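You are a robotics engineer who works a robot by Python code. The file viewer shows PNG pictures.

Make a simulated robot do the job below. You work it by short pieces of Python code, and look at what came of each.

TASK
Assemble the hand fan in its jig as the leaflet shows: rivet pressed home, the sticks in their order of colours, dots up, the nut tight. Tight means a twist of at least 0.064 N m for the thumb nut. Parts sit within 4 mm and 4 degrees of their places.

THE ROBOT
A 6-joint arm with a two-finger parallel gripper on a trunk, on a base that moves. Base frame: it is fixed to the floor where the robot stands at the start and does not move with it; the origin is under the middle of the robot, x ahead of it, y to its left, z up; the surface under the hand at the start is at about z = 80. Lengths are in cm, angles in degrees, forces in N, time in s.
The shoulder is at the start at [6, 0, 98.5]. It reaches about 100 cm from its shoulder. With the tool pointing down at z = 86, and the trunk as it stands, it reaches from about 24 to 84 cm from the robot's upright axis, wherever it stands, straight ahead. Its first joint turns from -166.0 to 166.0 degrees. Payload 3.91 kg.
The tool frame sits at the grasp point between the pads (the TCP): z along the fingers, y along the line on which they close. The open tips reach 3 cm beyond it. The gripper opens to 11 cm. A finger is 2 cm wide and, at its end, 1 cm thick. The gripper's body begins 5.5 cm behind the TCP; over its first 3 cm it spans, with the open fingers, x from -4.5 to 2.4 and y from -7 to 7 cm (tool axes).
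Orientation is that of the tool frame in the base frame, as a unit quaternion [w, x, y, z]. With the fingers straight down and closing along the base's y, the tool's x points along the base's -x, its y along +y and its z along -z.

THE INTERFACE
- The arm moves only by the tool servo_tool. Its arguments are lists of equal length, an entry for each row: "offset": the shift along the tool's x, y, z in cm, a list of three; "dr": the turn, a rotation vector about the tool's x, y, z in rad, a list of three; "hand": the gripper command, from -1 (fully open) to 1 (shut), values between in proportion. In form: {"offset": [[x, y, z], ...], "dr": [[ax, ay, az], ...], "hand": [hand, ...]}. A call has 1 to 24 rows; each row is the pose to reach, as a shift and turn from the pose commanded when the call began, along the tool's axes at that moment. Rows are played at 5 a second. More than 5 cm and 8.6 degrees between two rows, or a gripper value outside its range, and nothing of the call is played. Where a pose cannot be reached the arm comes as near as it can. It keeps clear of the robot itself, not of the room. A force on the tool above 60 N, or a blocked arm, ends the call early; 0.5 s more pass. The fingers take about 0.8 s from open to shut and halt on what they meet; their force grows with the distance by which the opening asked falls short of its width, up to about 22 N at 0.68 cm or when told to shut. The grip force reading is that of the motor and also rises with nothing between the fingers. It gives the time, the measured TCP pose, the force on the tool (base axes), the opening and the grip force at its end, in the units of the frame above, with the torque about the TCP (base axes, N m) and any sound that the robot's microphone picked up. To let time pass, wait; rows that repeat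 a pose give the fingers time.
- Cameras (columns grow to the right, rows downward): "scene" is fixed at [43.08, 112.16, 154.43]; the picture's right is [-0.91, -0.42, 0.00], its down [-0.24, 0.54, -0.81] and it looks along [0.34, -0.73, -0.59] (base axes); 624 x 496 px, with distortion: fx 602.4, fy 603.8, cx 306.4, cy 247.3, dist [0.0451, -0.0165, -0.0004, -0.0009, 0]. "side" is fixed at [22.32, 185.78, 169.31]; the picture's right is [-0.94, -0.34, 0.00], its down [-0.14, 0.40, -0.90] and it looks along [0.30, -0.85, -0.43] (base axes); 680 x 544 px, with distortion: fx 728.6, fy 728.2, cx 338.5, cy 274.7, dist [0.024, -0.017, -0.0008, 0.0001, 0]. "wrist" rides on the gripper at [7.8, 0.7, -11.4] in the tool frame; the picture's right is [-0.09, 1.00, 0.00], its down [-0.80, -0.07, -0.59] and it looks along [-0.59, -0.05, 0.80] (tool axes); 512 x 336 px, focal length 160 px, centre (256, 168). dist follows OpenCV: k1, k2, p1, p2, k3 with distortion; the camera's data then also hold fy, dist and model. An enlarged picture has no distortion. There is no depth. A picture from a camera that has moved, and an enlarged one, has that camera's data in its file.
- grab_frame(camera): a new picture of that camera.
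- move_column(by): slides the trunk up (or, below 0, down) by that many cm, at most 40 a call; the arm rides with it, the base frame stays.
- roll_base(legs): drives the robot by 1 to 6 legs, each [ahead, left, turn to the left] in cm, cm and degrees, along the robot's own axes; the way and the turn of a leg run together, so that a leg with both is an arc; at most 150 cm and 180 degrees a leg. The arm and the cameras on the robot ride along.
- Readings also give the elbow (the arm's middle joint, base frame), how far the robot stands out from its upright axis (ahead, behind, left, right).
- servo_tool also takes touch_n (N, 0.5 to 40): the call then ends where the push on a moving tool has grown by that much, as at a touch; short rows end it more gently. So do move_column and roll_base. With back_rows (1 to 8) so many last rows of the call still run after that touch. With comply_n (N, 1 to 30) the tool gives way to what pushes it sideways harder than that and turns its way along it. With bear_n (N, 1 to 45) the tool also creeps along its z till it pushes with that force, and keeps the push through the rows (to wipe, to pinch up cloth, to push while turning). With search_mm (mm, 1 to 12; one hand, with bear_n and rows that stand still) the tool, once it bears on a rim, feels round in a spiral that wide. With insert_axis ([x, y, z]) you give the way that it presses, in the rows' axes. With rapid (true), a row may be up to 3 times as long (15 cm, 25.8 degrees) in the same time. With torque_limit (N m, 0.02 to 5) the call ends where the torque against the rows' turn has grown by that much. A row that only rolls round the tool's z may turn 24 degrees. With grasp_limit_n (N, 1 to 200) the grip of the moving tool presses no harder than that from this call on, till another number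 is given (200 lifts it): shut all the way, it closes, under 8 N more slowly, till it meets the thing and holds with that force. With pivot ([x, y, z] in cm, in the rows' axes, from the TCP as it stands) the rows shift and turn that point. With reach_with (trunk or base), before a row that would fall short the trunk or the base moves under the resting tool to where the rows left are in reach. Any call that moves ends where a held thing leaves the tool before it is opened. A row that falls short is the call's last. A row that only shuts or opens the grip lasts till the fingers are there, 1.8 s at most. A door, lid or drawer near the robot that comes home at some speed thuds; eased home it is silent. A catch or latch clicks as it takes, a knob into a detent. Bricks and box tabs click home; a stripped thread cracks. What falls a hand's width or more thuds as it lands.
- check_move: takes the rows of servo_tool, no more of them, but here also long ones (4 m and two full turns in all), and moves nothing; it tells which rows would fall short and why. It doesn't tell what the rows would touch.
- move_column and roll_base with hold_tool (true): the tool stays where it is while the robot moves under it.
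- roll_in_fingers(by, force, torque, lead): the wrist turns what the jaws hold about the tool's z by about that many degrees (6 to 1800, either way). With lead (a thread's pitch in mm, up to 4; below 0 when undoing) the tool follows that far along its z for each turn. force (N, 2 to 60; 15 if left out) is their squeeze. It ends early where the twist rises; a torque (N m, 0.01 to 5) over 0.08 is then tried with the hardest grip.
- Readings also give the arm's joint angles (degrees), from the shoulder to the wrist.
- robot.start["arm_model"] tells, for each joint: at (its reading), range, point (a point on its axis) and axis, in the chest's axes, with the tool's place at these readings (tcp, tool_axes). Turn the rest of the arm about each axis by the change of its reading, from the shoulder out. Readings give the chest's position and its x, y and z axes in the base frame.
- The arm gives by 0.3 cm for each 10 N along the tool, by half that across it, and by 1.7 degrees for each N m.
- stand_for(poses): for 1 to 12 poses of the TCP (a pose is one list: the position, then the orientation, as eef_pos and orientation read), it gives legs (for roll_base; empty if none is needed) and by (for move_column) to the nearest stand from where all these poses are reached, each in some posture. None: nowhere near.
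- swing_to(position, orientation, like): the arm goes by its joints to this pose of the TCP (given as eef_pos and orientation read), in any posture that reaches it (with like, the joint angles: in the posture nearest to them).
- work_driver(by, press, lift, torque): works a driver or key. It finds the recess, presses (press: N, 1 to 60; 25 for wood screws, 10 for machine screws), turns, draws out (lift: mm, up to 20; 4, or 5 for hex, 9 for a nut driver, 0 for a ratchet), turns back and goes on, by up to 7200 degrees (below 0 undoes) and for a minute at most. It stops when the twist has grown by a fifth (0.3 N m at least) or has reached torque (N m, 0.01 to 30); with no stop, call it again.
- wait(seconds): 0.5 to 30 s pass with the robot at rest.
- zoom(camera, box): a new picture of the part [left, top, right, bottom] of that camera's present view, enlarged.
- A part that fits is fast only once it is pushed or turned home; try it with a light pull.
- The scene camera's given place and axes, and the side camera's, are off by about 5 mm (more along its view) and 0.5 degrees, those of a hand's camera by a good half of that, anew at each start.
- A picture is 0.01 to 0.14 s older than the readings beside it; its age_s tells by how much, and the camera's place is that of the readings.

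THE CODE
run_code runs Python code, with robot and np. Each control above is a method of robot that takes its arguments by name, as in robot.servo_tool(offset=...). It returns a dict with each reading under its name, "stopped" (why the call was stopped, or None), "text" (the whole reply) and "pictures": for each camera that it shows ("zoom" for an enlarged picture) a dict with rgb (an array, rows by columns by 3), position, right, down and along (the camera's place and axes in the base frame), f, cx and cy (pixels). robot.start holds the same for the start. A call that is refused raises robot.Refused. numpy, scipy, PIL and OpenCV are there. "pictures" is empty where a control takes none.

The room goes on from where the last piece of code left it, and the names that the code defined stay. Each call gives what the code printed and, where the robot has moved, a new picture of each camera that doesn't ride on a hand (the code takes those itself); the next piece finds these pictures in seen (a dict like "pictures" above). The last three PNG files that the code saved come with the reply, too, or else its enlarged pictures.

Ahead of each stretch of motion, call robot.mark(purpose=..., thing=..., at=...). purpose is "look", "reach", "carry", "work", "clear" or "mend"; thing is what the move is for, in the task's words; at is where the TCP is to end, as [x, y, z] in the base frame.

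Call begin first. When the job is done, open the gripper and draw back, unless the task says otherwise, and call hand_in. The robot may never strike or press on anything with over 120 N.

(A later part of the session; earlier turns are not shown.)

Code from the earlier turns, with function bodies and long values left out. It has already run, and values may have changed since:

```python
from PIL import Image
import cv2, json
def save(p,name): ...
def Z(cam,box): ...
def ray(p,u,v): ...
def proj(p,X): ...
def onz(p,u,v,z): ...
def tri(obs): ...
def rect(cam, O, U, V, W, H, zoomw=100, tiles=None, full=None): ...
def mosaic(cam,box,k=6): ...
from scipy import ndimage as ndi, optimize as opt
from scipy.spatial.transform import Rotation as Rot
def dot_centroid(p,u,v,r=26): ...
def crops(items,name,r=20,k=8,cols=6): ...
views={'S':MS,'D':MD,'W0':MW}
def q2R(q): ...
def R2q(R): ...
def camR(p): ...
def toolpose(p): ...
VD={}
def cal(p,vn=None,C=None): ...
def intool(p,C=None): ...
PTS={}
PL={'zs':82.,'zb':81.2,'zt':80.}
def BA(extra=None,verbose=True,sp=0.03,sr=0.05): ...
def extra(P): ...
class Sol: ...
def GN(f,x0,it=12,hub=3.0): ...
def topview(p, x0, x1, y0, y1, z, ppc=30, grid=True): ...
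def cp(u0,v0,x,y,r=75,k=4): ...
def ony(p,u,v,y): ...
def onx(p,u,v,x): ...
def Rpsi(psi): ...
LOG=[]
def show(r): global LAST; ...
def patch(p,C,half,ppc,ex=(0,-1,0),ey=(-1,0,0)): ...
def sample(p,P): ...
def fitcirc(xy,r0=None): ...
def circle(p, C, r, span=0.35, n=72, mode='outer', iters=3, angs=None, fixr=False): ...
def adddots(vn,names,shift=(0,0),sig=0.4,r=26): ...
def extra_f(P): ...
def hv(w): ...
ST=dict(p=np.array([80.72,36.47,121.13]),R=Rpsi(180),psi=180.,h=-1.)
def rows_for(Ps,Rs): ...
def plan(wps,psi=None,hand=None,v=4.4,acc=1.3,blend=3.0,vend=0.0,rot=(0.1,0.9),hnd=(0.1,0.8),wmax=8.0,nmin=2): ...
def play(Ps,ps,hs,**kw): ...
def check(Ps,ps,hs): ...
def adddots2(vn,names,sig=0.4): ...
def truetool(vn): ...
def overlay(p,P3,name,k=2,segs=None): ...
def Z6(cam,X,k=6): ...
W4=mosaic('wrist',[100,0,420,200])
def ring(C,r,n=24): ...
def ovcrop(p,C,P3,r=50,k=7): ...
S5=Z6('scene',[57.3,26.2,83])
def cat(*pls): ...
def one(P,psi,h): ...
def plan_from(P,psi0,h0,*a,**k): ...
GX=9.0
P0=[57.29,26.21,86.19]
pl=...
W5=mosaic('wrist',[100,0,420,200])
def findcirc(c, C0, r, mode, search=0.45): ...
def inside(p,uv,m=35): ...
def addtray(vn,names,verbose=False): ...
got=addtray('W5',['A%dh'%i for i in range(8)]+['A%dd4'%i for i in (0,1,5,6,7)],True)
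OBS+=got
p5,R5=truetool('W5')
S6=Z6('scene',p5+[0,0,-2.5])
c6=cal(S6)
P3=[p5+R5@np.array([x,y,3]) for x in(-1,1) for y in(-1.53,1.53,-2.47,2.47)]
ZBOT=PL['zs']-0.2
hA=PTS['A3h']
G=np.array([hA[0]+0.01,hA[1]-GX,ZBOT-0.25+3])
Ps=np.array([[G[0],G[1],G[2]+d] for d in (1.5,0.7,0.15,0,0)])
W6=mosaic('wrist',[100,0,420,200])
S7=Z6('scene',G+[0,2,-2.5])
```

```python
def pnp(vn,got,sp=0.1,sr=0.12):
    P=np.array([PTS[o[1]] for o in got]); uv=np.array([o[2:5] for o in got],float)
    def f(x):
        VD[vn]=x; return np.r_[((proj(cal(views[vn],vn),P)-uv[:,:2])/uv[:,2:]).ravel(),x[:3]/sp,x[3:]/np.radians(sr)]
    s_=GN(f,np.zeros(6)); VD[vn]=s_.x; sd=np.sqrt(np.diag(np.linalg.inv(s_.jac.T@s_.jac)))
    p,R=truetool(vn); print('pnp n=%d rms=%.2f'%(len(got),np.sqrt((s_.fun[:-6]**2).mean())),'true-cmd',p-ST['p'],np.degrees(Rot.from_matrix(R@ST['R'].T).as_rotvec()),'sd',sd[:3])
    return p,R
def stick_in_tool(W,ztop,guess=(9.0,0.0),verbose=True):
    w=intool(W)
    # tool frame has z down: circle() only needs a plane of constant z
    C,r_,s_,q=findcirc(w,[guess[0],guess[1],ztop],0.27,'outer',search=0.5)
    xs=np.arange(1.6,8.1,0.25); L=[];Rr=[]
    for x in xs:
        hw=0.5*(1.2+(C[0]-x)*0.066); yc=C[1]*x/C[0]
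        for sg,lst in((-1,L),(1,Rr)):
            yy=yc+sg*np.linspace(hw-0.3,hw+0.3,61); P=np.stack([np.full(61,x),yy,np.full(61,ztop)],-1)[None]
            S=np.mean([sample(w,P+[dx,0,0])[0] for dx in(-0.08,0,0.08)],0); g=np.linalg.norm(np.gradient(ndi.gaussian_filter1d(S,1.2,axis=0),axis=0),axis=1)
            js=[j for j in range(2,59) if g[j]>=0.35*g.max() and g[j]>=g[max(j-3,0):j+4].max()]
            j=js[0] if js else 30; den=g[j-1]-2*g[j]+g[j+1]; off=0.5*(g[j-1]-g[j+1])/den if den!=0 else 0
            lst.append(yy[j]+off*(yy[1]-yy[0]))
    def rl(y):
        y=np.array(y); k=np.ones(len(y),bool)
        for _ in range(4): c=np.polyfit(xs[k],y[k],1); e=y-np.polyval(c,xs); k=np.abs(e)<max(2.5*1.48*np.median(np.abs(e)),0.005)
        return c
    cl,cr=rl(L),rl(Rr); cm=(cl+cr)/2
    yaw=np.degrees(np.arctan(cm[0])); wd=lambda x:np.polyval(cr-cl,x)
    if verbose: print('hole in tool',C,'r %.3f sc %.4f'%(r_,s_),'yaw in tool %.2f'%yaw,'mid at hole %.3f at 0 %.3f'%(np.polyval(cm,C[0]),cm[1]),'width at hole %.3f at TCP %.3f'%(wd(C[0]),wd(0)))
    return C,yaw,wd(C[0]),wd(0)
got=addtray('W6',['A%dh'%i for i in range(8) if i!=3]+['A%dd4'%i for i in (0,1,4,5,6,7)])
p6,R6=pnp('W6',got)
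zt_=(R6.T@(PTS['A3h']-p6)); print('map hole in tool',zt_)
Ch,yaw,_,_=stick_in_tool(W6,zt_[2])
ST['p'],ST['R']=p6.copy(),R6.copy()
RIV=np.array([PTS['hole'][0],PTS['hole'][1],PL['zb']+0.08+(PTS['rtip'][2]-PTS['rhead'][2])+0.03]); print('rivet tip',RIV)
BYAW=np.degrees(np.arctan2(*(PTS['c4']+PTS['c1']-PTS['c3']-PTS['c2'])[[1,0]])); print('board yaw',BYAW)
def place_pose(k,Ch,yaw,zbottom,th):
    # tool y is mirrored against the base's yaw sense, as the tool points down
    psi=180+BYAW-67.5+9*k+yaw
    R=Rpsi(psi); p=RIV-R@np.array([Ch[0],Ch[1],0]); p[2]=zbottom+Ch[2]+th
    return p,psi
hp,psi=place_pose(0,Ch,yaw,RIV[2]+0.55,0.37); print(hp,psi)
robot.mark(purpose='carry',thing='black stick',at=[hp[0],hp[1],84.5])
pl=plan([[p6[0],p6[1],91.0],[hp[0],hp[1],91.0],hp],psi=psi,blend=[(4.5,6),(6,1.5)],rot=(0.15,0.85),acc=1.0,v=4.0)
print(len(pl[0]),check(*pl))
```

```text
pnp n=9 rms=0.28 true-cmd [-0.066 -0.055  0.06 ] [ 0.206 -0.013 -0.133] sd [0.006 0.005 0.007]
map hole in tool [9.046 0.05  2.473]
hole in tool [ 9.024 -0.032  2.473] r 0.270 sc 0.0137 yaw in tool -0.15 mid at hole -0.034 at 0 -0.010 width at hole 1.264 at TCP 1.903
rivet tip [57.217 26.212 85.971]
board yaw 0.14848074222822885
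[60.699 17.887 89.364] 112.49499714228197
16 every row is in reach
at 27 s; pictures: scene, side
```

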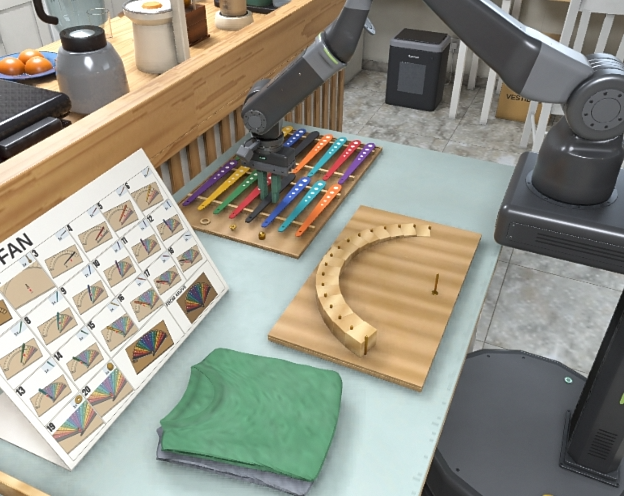

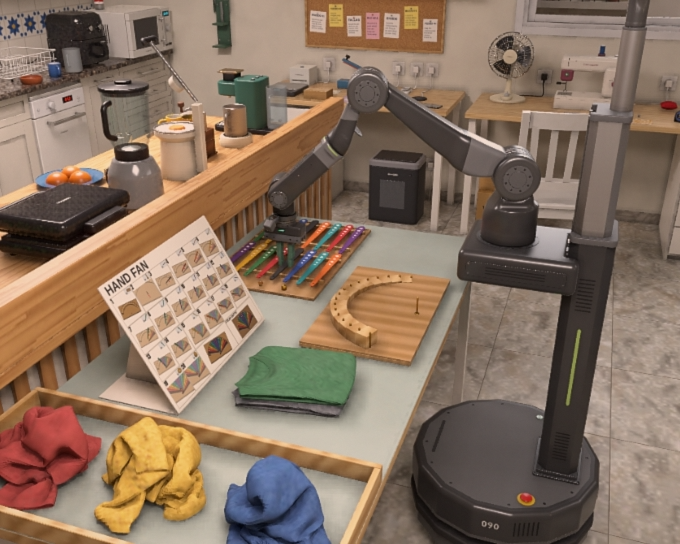

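```python
r=play(*pl)
W7=mosaic('wrist',[100,0,420,200]); views['W7']=W7; save(W7,'a.png')
S8=Z6('scene',RIV+[1,-2,0]); save(S8,'b.png')
```

```text
{'stopped': None, 'time_s': 30.8, 'eef_pos': [60.65, 17.8, 89.21], 'orientation': [0.001, 0.556, 0.831, 0.004], 'force': [-0.1, -0.1, -0.8], 'ft_torque': [-0.01, 0.02, 0.01], 'opening': 1.83, 'grip_force': 21.7} trunk [-54.0, 0.0]
  >> ["joints allow a turn about the tool's z of: [50.0, -300.0]"]
   read-cmd [-0.049 -0.087 -0.154] [ 0.317 -0.35  -0.066]
at 31 s; pictures: scene, side, a.png, b.png
```

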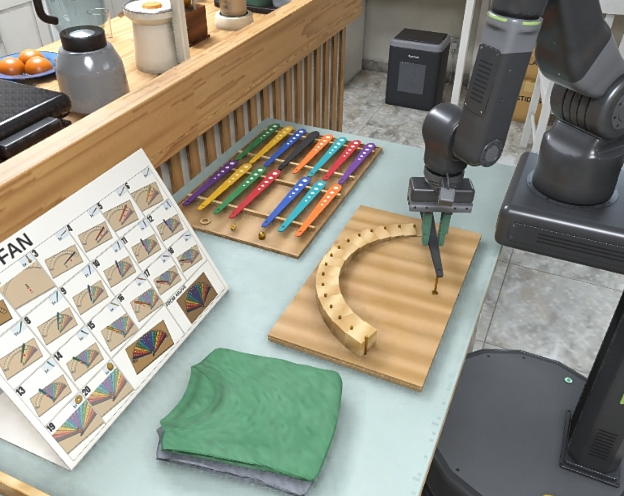

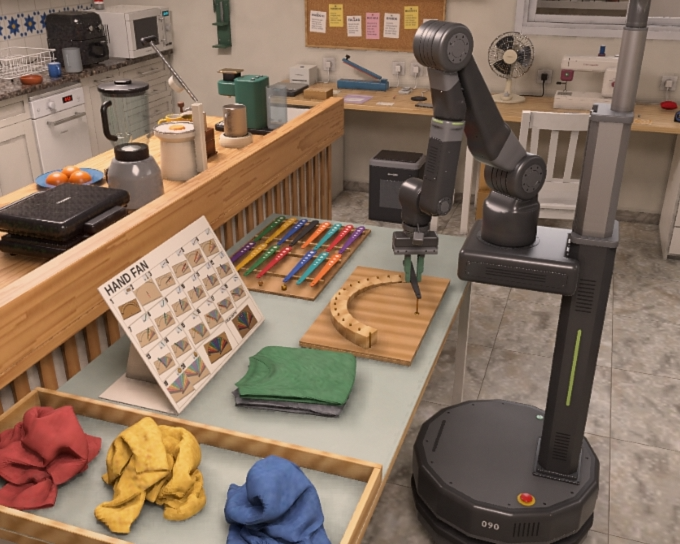

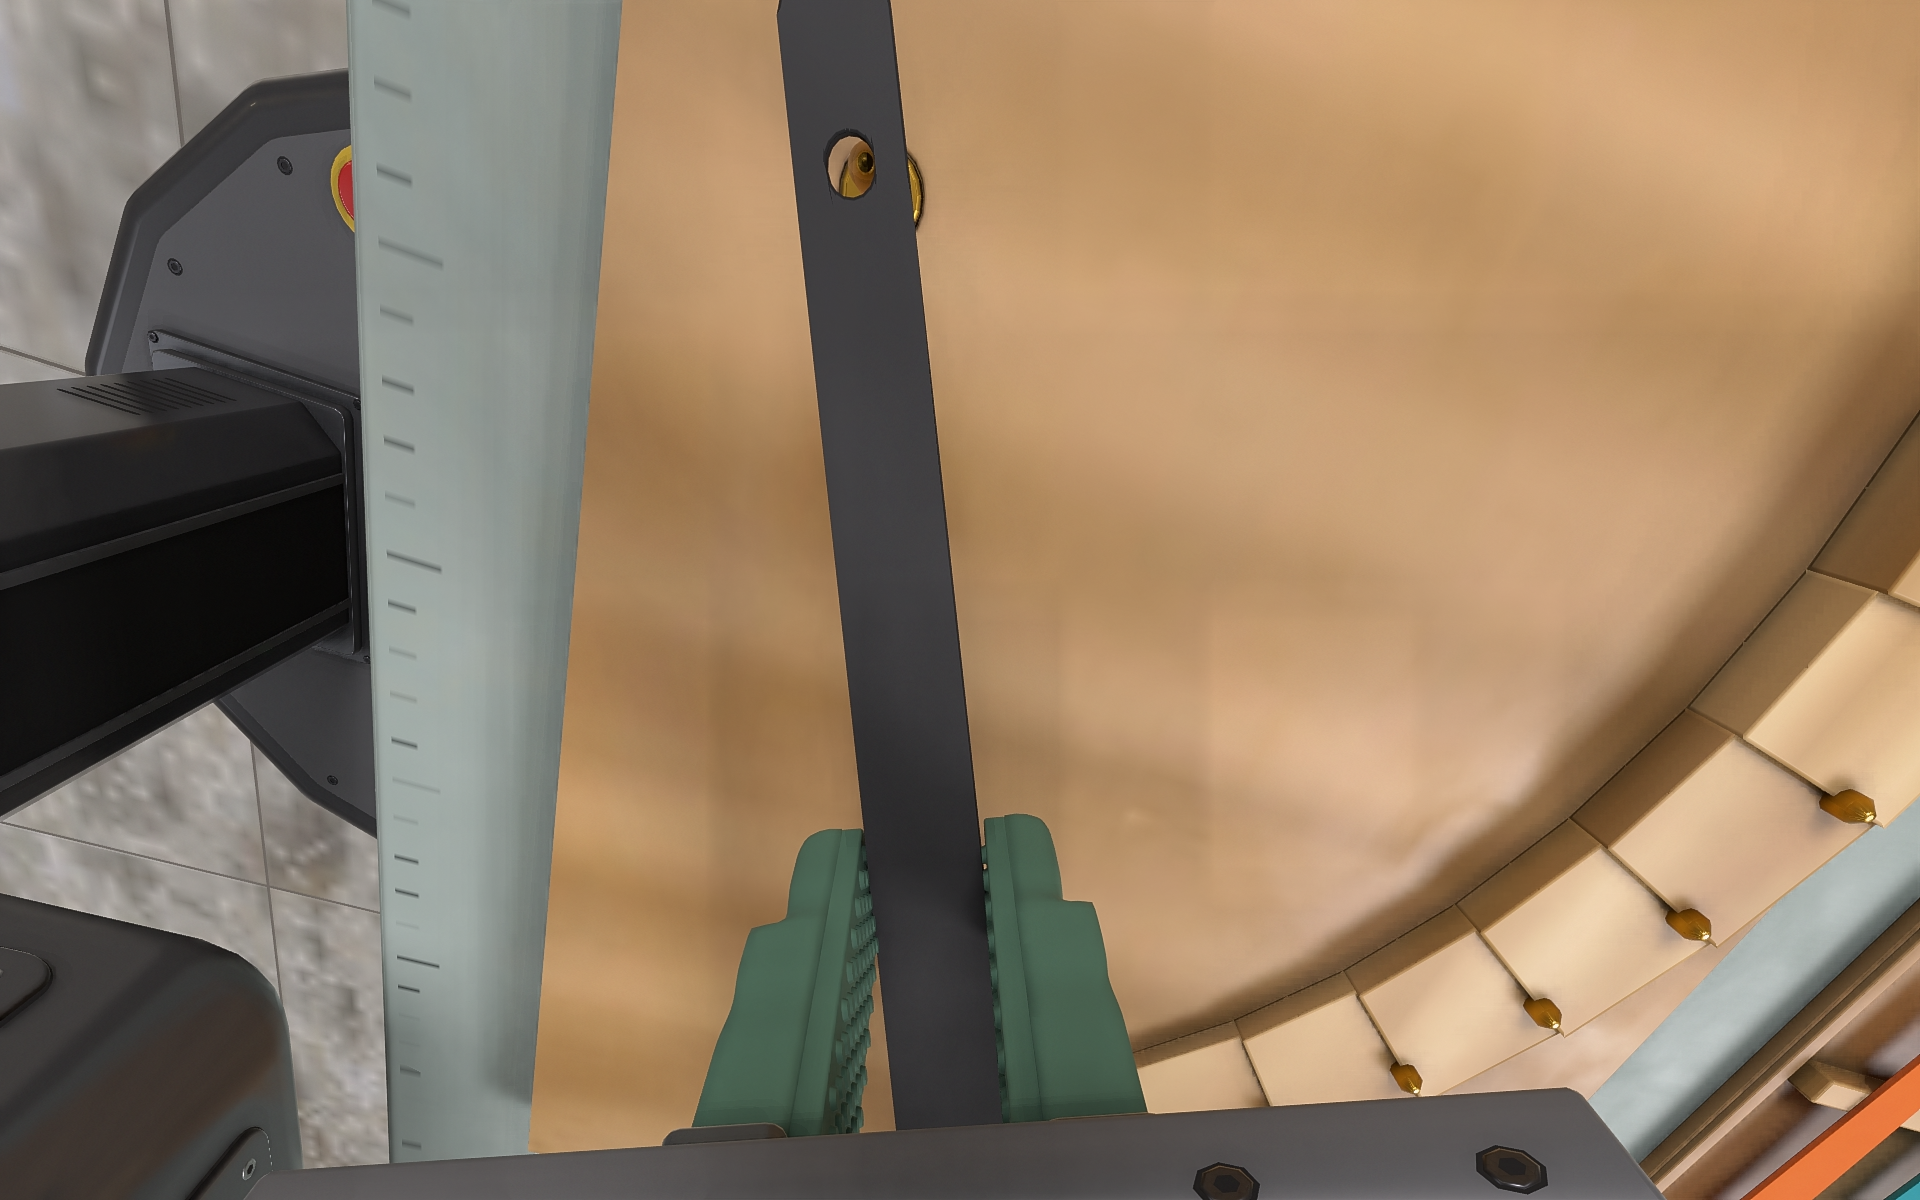

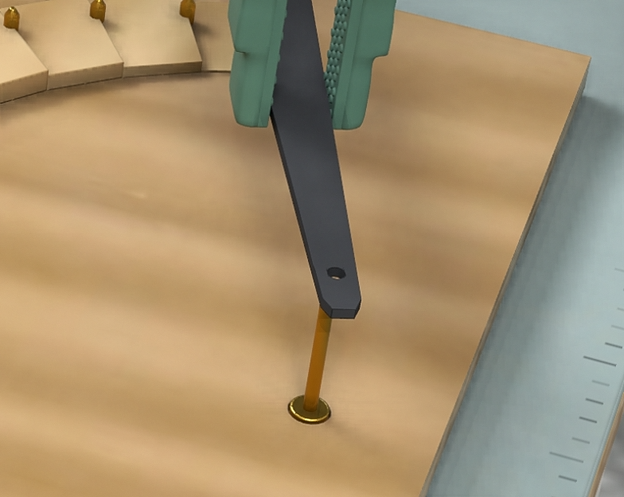

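```python
def find_tip(W,Ch,gap):
    w=intool(W); z=Ch[2]+gap
    c0=onz(w,*proj(w,Ch),z); ppc=200; im=patch(w,c0,0.45,ppc,ex=(0,1,0),ey=(-1,0,0)).astype(np.float32)
    n=im.shape[0]//2; yy,xx=np.mgrid[-n:n+1,-n:n+1]/ppc
    lum=im[...,0]*0.6+im[...,1]*0.4
    m=30; ky,kx=np.mgrid[-m:m+1,-m:m+1]/ppc; d=np.hypot(kx,ky)
    valid=(np.hypot(xx,yy)<0.245).astype(np.float32)
    ki=(d<0.075).astype(np.float32); ko=((d>0.095)&(d<0.14)).astype(np.float32)
    F=lambda a,k:cv2.filter2D(a,-1,k)
    ni,no=F(valid,ki),F(valid,ko)
    sc=F(lum*valid,ko)/np.maximum(no,1)-F(lum*valid,ki)/np.maximum(ni,1)
    sc[(ni<0.6*ki.sum())|(no<0.35*ko.sum())]=-999
    j,i=np.unravel_index(sc.argmax(),sc.shape)
    T=c0+np.array([-(j-n)/ppc,(i-n)/ppc,0])
    vis=cv2.resize(np.clip(im*1.4,0,255).astype(np.uint8),None,fx=3,fy=3,interpolation=cv2.INTER_CUBIC)
    cv2.circle(vis,(3*i+1,3*j+1),int(0.085*ppc*3),(255,0,255),1); cv2.circle(vis,(3*i+1,3*j+1),int(0.2*ppc*3),(0,255,255),1); cv2.drawMarker(vis,(3*n+1,3*n+1),(255,255,255),cv2.MARKER_CROSS,10,1)
    return T,sc.max(),vis
def hover_measure(W,Ch0,th,name='a.png',tip_uv=None):
    Ch,yaw,w1,w0=stick_in_tool(W,Ch0[2],guess=Ch0[:2])
    pt_,Rt=toolpose(W); pt_=(pt_+np.array(LAST['eef_pos']))/2
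    hw=pt_+Rt@Ch; gap=hw[2]-RIV[2]
    S=Z6('scene',RIV+[0,0,0.3]); cs=cal(S)
    for it in range(2):
        T,q,vis=find_tip(W,Ch,gap)
        if tip_uv is not None: T=onz(intool(W),*tip_uv,Ch[2]+gap)
        p=RIV-Rt@T; hw=p+Rt@Ch
        C,r_,s_,q2=findcirc(cs,hw,0.272,'outer',search=0.35)
        d=ray(cs,*proj(cs,C)); o=cs['position']; t_=((hw-o)[:2]@d[:2])/(d[:2]@d[:2]); X=o+t_*d
        gap=gap+X[2]-hw[2]
    p[2]+=X[2]-hw[2]; hw=p+Rt@Ch
    print('tip q %.0f'%q,'scene hole r %.3f sc %.3f side miss %.3f'%(r_,s_,np.linalg.norm((X-hw)[:2])),'hole-tip',hw-RIV,'true-read',p-pt_,'true-cmd',p-ST['p'],np.degrees(Rot.from_matrix(Rt@ST['R'].T).as_rotvec()))
    b_=ovcrop(cs,hw+[0,0,-0.5],np.vstack([ring(hw,0.272,12),[RIV]]),r=68,k=4)
    Image.fromarray(np.hstack([cv2.resize(vis,(544,544)),b_])).save(name)
    return p,Rt,Ch,yaw
p7,R7,Ch,yaw=hover_measure(W7,Ch,0.37)
```

```text
hole in tool [ 9.023 -0.016  2.473] r 0.259 sc 0.0043 yaw in tool -0.14 mid at hole -0.033 at 0 -0.010 width at hole 1.259 at TCP 1.899
tip q 57 scene hole r 0.287 sc 0.013 side miss 0.005 hole-tip [-0.082 -0.148  0.748] true-read [-0.001 -0.121  0.   ] true-cmd [-0.132 -0.167 -0.17 ] [ 0.162 -0.423 -0.116]
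at 31 s; pictures: a.png
```

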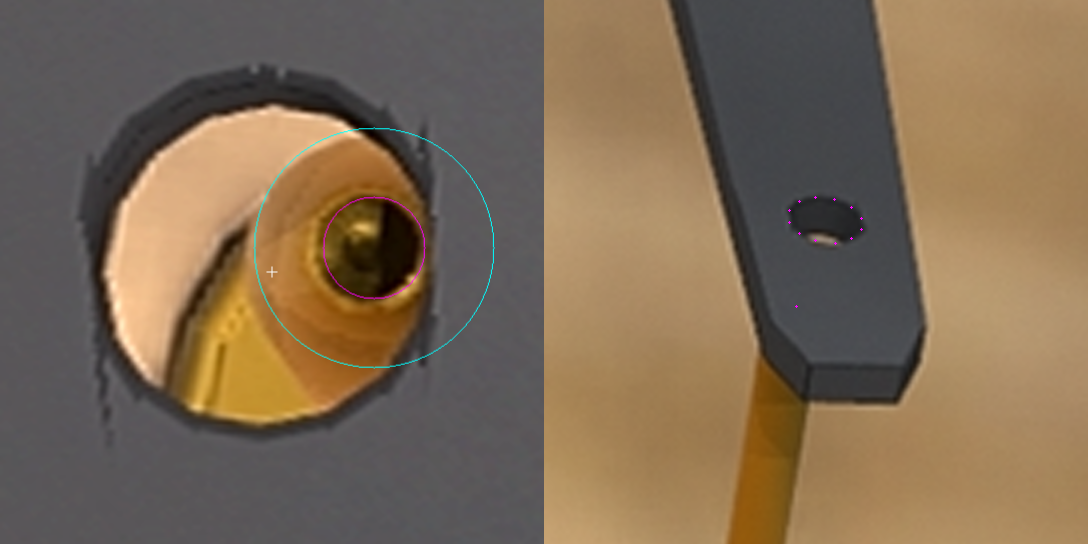

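```python
TILT=Rot.from_rotvec(np.radians([0.116,-0.315,0.237])).as_matrix()
ST['R']=TILT@Rpsi(ST['psi']); ST['p']=p7.copy()
Chx=np.array([9.05,-0.035,2.473])
d=RIV-(p7+R7@Chx); d[2]=0; print(d); tg=p7+d*0.95
Ps=np.array([tg+[0,0,-x] for x in (0.05,0.25,0.6,0.95,1.2)])
r=play(Ps,np.full(5,ST['psi']),np.ones(5),touch_n=2.5)
def wz(box=(196,0,281.33,56)):
    z=Z('wrist',box); z['cam']='wrist'; z['cx']-=0.5; z['cy']-=0.5; return z
W8=wz(); S=Z6('scene',RIV+[0,0,-1])
Image.fromarray(np.hstack([cv2.resize(W8['rgb'],(756,496)),S['rgb']])).save('a.png')
```

```text
[0.109 0.13  0.   ]
{'stopped': None, 'time_s': 32.1, 'eef_pos': [60.95, 17.87, 87.97], 'orientation': [0.0, 0.555, 0.832, 0.003], 'force': [-0.5, 0.6, -0.3], 'ft_torque': [-0.03, 0.0, 0.02], 'opening': 1.83, 'grip_force': 21.8} trunk [-54.0, 0.0]
  >> ["joints allow a turn about the tool's z of: [50.0, -320.0]", 'heard: pop']
   read-cmd [ 0.279  0.026 -0.024] [ 0.17   0.125 -0.143]
Traceback (most recent call last):
  File "code38", line 11, in <module>
    Image.fromarray(np.hstack([cv2.resize(W8['rgb'],(756,496)),S['rgb']])).save('a.png')
                    ~~~~~~~~~^^^^^^^^^^^^^^^^^^^^^^^^^^^^^^^^^^^^^^^^^^^^
ValueError: all the input array dimensions except for the concatenation axis must match exactly, but along dimension 0, the array at index 0 has size 496 and the array at index 1 has size 497
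at 32 s; pictures: scene, side, 248_zoom.png, 249_zoom.png
```

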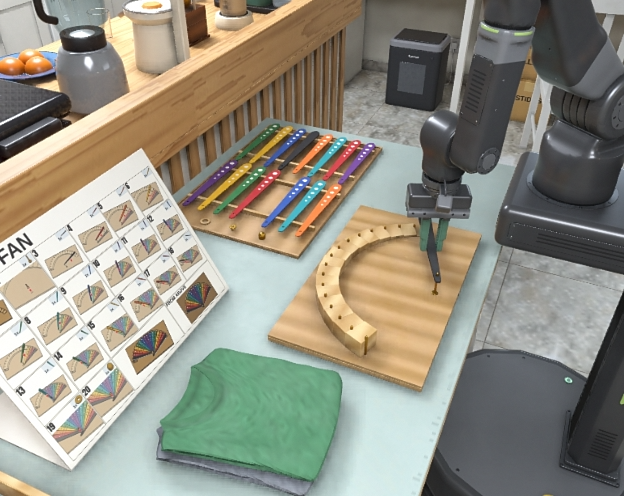

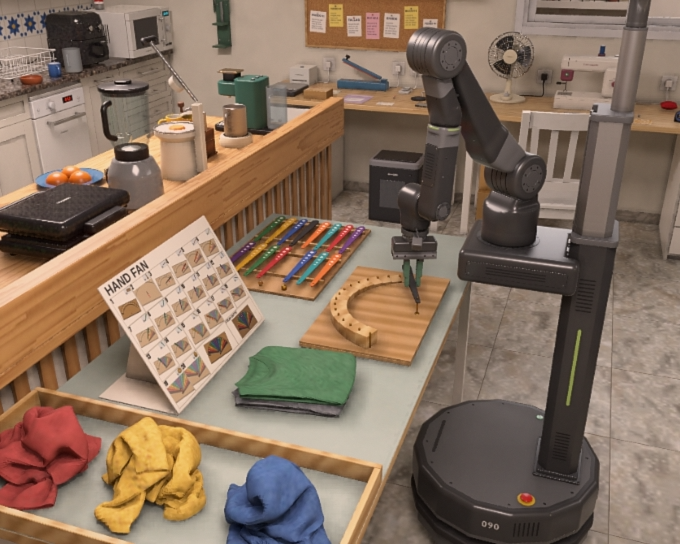

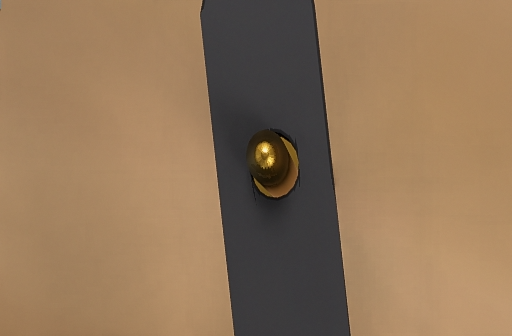

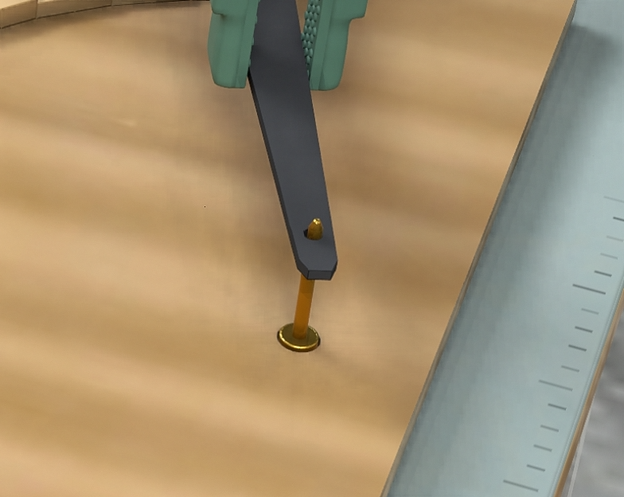

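```python
S9=Z6('scene',RIV+[0,0,-2]); D9=Z6('side',RIV+[0,0,-2])
def rivmodel():
    top=PL['zb']+0.08
    return np.vstack([ring(PTS['hole'],0.65),ring([RIV[0],RIV[1],top],0.55,16),[[RIV[0]+sx*0.2,RIV[1],z] for z in np.linspace(top,RIV[2]-0.4,10) for sx in(-1,1)],[RIV]])
Image.fromarray(np.hstack([ovcrop(cal(S8),RIV+[0,0,-2.3],rivmodel(),r=90,k=5),ovcrop(cal(S9),RIV+[0,0,-2.3],rivmodel(),r=90,k=5)])).save('a.png')
Image.fromarray(np.hstack([ovcrop(cal(S8),PTS['hole'],rivmodel()[:24],r=30,k=10),ovcrop(cal(S9),PTS['hole'],rivmodel()[:24],r=30,k=10),ovcrop(cal(S5),PTS['hole'],rivmodel()[:24],r=30,k=10)])).save('b.png')
w=intool(W8); Image.fromarray(cv2.resize(patch(w,Chx,0.7,200,ex=(0,1,0),ey=(-1,0,0)),None,fx=2,fy=2)).save('c.png')
print(LOG[-1])
```

```text
time_s: 32.1
eef_pos: [60.95, 17.87, 87.97]
orientation: [0.0, 0.555, 0.832, 0.003]
force: [-0.5, 0.6, -0.3]
ft_torque: [-0.03, 0.0, 0.02]
opening: 1.83
grip_force: 21.8
joint angles: [-53.1, 48.5, 0.0, 126.8, -0.9, 4.3, 121.5]
elbow: [56.57, 23.04, 144.63]
joints allow a turn about the tool's z of: [50.0, -320.0]
trunk travel left (down, up): [-54.0, 0.0]
robot x, y, heading: [33.52, 0.11, -0.0]
stands out: [33.6, 28.0, 31.4, 28.0]
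chest position: [33.31, 0.2, 112.55]
chest axes: [[1.0, 0.0001, -0.0005], [-0.0001, 1.0, -0.0012], [0.0005, 0.0012, 1.0]]
heard: pop
at 32 s; pictures: a.png, b.png, c.png
```

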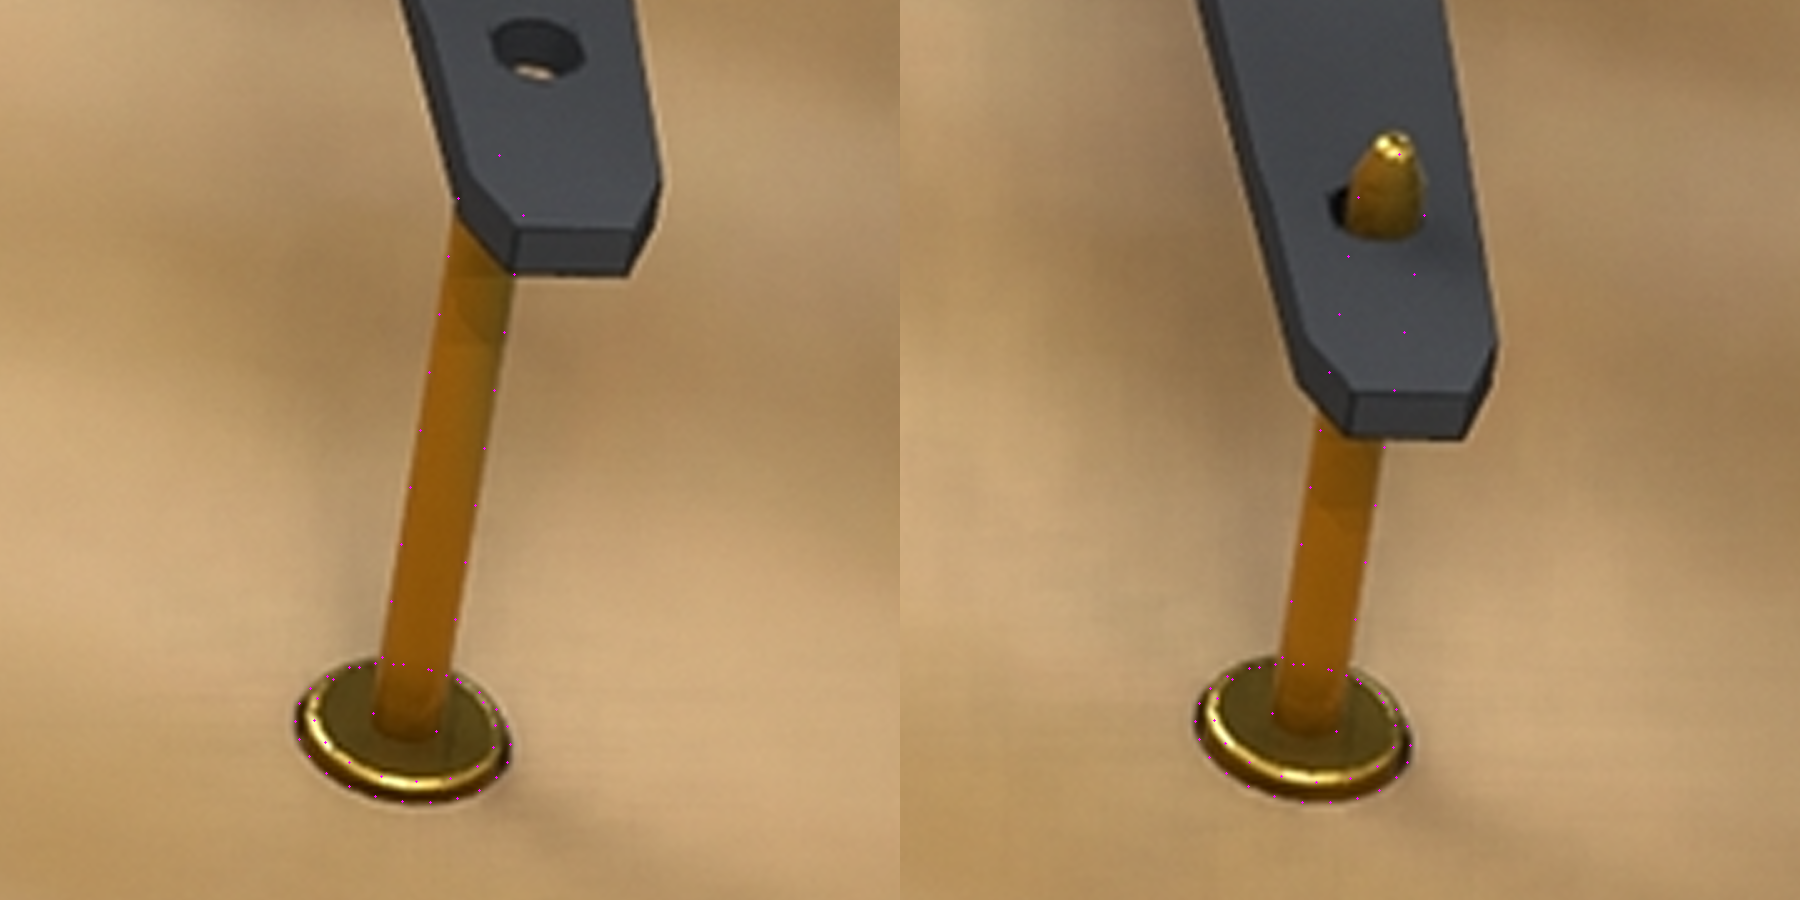

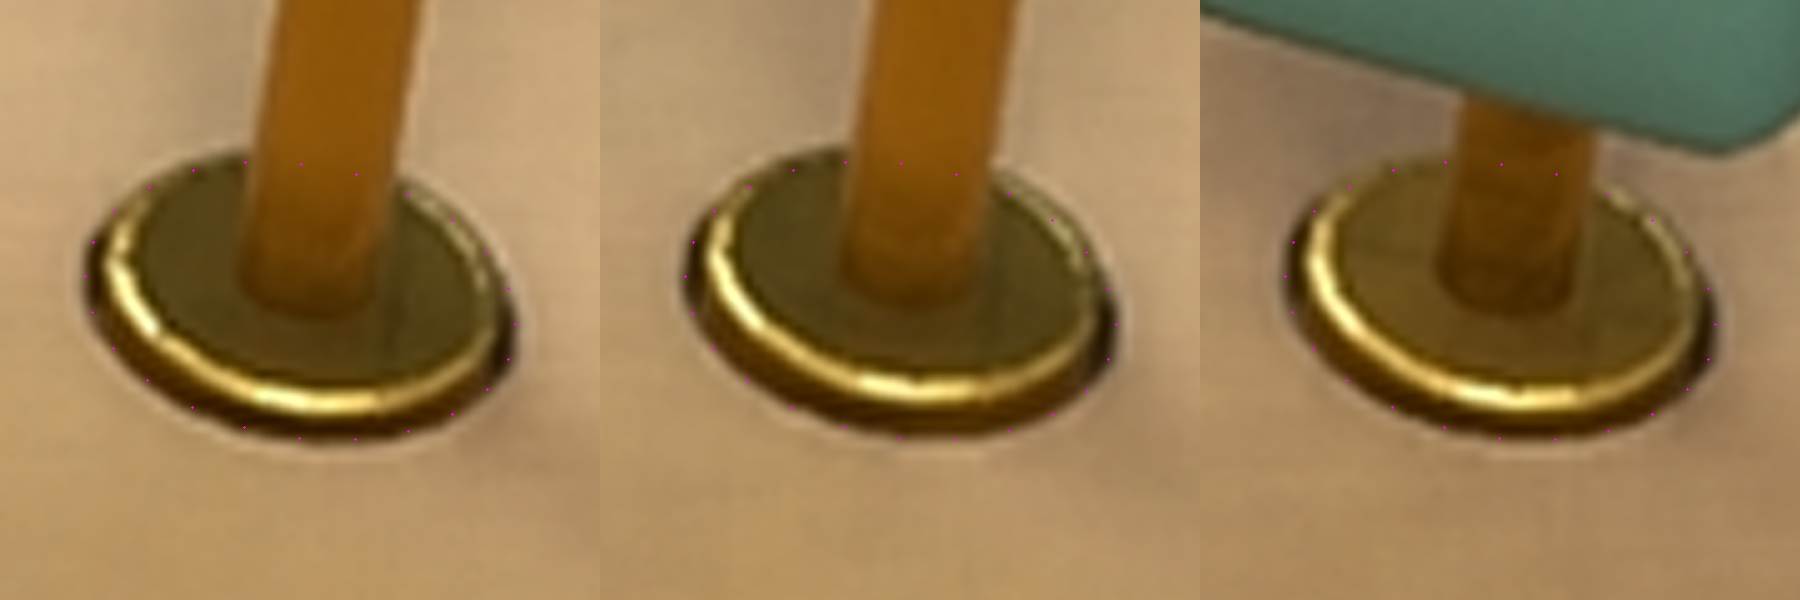

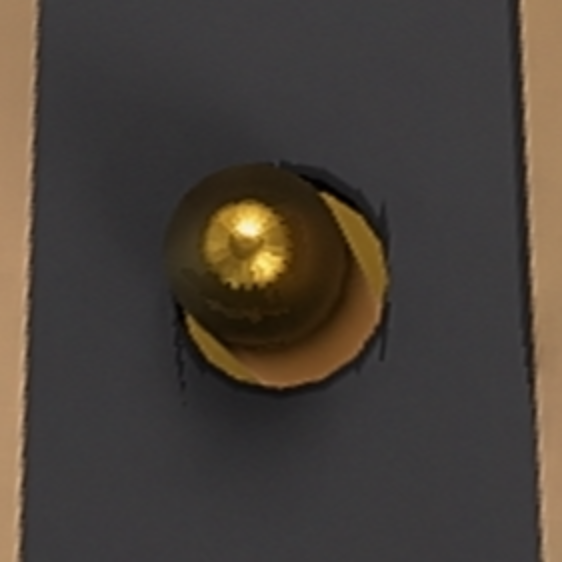

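```python
W8m=mosaic('wrist',[100,0,420,200]); views['W8']=W8m
def strip(c,y0=5,y1=45,ppc=40):
    return topview(c,48.3,54,y0,y1,PL['zt'],ppc=ppc,grid=False)
VD['W7']=np.r_[p7-toolpose(W7)[0],0,0,0]
Image.fromarray(np.vstack([strip(cal(W4,'W4')),strip(cal(W7,'W7')),strip(cal(W8m,'W8'))])).save('a.png')
for a_,b_ in(('W2','W3'),('W5','W6')):
    pa,Ra=truetool(a_); pb,Rb=truetool(b_); print(a_,b_,pb-pa,np.degrees(Rot.from_matrix(Rb@Ra.T).as_rotvec()))
print(toolpose(W7)[0],toolpose(W8m)[0],np.degrees(Rot.from_matrix(toolpose(W8m)[1]@toolpose(W7)[1].T).as_rotvec()))
for t_ in LOG[-4:]: print([l for l in t_.split('\n') if 'joint angles' in l or 'chest' in l])
```

```text
W2 W3 [ 0.175  0.189 -5.701] [0.371 0.11  0.003]
W5 W6 [-0.234 -0.236 -2.118] [ 0.118 -0.35   0.006]
[60.487 17.883 89.176] [60.846 17.727 87.799] [-0.144  0.144  0.066]
['joint angles: [-15.6, 66.2, 0.0, 64.5, 0.3, 49.4, 105.3]', 'chest position: [33.52, 0.16, 112.52]', 'chest axes: [[1.0, 0.0001, -0.0019], [-0.0001, 1.0, -0.0006], [0.0019, 0.0006, 1.0]]']
['joint angles: [-15.5, 68.1, 0.0, 64.9, 0.4, 46.8, 105.1]', 'chest position: [33.52, 0.16, 112.52]', 'chest axes: [[1.0, 0.0001, -0.0019], [-0.0001, 1.0, -0.0006], [0.0019, 0.0006, 1.0]]']
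['joint angles: [-53.4, 45.6, 0.0, 127.3, -0.7, 6.6, 121.6]', 'chest position: [33.3, 0.18, 112.55]', 'chest axes: [[1.0, 0.0001, -0.0004], [-0.0001, 1.0, -0.0011], [0.0004, 0.0011, 1.0]]']
['joint angles: [-53.1, 48.5, 0.0, 126.8, -0.9, 4.3, 121.5]', 'chest position: [33.31, 0.2, 112.55]', 'chest axes: [[1.0, 0.0001, -0.0005], [-0.0001, 1.0, -0.0012], [0.0005, 0.0012, 1.0]]']
at 32 s; pictures: a.png
```

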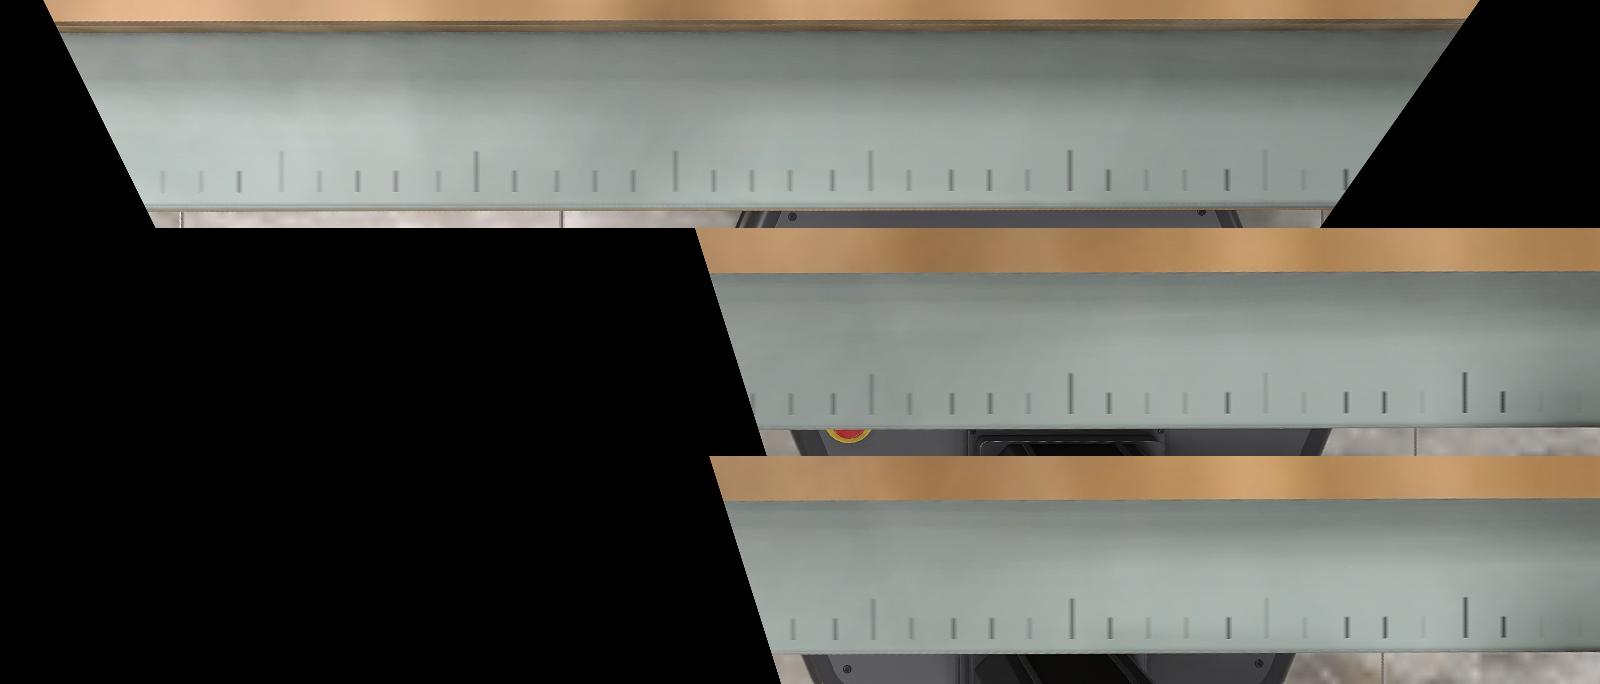

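```python
def tick_meas(c,P,L):
    ppc=80; im=patch(c,P,0.9,ppc,ex=(1,0,0),ey=(0,1,0)).astype(np.float32).mean(2); n=im.shape[0]//2
    a_,b_=n-int(0.45*ppc),n+int(0.45*ppc)+1; sub=im[a_:b_]
    x0,x1=n-int((L/2+0.2)*ppc),n+int((L/2+0.3)*ppc)
    prof=sub[:,n-int(L*0.3*ppc):n+int(L*0.3*ppc)].mean(1); dk=np.median(prof)-prof; j=dk.argmax(); con=dk[j]
    if j<12 or j>len(dk)-13 or im[:,x0:x1][a_:b_].min()<5: return None,0
    w=np.clip(dk[j-10:j+11]-0.3*con,0,None); jy=j-10+(w*np.arange(21)).sum()/w.sum()
    al=(0.5*(sub[j-12:j-9].mean(0)+sub[j+10:j+13].mean(0))-sub[j-2:j+3].mean(0))[x0:x1]
    w=np.clip((al/np.median(al[al>0.5*con])-0.25)/0.5,0,1); ix=x0+(w*np.arange(len(w))).sum()/w.sum()
    return P+np.array([(ix-n)/ppc,(jy+a_-n)/ppc,0]),con
c4_=cal(W4,'W4'); TK={}
us=[239,281,319,357,395,438,476,514,556,595,633,675,713,751,790,832,870,908,951,989,1027,1069,1108,1146,1184,1227,1265,1304]
for i,u in enumerate(us):
    L=1.05 if (i-1)%5==0 else 0.55
    P=np.array([54-192/40+L/2,45-u/40,PL['zt']])
    for _ in range(2):
        Q,con=tick_meas(c4_,P,L); P=Q if Q is not None else P
    if con>10: TK['t%d'%i]=L; PTS['t%d'%i]=P
print({k:PTS[k][:2].round(2).tolist() for k in TK})
def addticks(vn):
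    c=cal(views[vn],vn); got=[]
    for k,L in TK.items():
        if not inside(c,proj(c,PTS[k]),60): continue
        Q,con=tick_meas(c,PTS[k],L)
        if Q is not None and con>8:
            Q,con=tick_meas(c,Q,L)
            if Q is not None: got.append((vn,k,*proj(c,Q),0.5))
    return got
for vn in('W7','W8'):
    VD.pop(vn,None); p_,R_=pnp(vn,addticks(vn),sr=0.08); print(vn,p_,'hole',p_+R_@Chx-RIV)
```

```text
{'t0': [49.47, 39.03], 't1': [49.71, 37.97], 't2': [49.47, 37.02], 't3': [49.47, 36.07], 't4': [49.47, 35.11], 't5': [49.48, 34.06], 't6': [49.72, 33.1], 't7': [49.48, 32.15], 't8': [49.48, 31.09], 't9': [49.48, 30.14], 't10': [49.49, 29.18], 't11': [49.73, 28.12], 't12': [49.49, 27.17], 't13': [49.49, 26.22], 't14': [49.49, 25.26], 't15': [49.5, 24.2], 't16': [49.74, 23.25], 't17': [49.5, 22.29], 't18': [49.5, 21.23], 't19': [49.5, 20.28], 't20': [49.5, 19.32], 't21': [49.75, 18.26], 't22': [49.51, 17.31], 't23': [49.51, 16.35], 't24': [49.51, 15.4], 't25': [49.51, 14.34], 't26': [49.76, 13.38], 't27': [49.52, 12.42]}
pnp n=14 rms=0.19 true-cmd [-0.22  -0.099  1.214] [-0.003 -0.101 -0.384] sd [0.014 0.016 0.02 ]
W7 [60.452 17.745 89.207] hole [-0.221 -0.106  0.755]
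pnp n=10 rms=0.20 true-cmd [ 0.01  -0.051 -0.136] [-0.116  0.057 -0.343] sd [0.013 0.015 0.021]
W8 [60.682 17.792 87.858] hole [-0.004 -0.065 -0.602]
at 32 s; pictures: none, as the robot has not moved
```

```python
pW8,RW8=truetool('W8'); pW7,_=truetool('W7'); TOFF=p7-pW7; print(TOFF)
robot.mark(purpose='carry',thing='black stick',at=[60.68,17.86,84.45])
ST['p']=pW8+TOFF; p_0=ST['p'].copy()
tg=p_0+np.array([-0.108,0.089,0])
Ps=np.array([tg+[0,0,-x] for x in (0.15,0.5,0.95,1.4,1.7)])
r=play(Ps,np.full(5,ST['psi']),np.ones(5),touch_n=2.5); print(r['joint angles'],r['chest position'])
W9=mosaic('wrist',[140,0,280,200]); views['W9']=W9
p_,R_=pnp('W9',addticks('W9'),sr=0.08); print('hole',p_+TOFF+R_@Chx-RIV,'moved',p_-pW8,'asked',Ps[-1]-p_0)
w=intool(W9); S=Z6('scene',RIV+[0,0,-2])
Image.fromarray(np.hstack([cv2.resize(patch(w,Chx,0.7,200,ex=(0,1,0),ey=(-1,0,0)),(900,900)),ovcrop(cal(S),RIV+[0,0,-2.3],rivmodel(),r=90,k=5)])).save('a.png')
```

```text
[ 0.116 -0.024 -0.014]
{'stopped': None, 'time_s': 33.6, 'eef_pos': [60.65, 18.05, 86.31], 'orientation': [0.0, 0.555, 0.832, 0.003], 'force': [-0.8, 0.0, 0.2], 'ft_torque': [0.0, 0.02, 0.0], 'opening': 1.83, 'grip_force': 22.0} trunk [-54.0, 0.0]
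  >> ["joints allow a turn about the tool's z of: [60.0, -310.0]"]
   read-cmd [-0.039  0.193  0.166] [ 0.17   0.125 -0.143]
[-53.6, 52.0, 0.0, 126.6, -2.1, 1.0, 123.1] [33.31, 0.2, 112.55]
pnp n=12 rms=0.21 true-cmd [-0.172  0.063  0.075] [ 0.044  0.076 -0.395] sd [0.012 0.013 0.021]
hole [-0.045  0.048 -2.23 ] moved [-0.164  0.128 -1.639] asked [-0.108  0.089 -1.7  ]
at 34 s; pictures: scene, side, a.png
```

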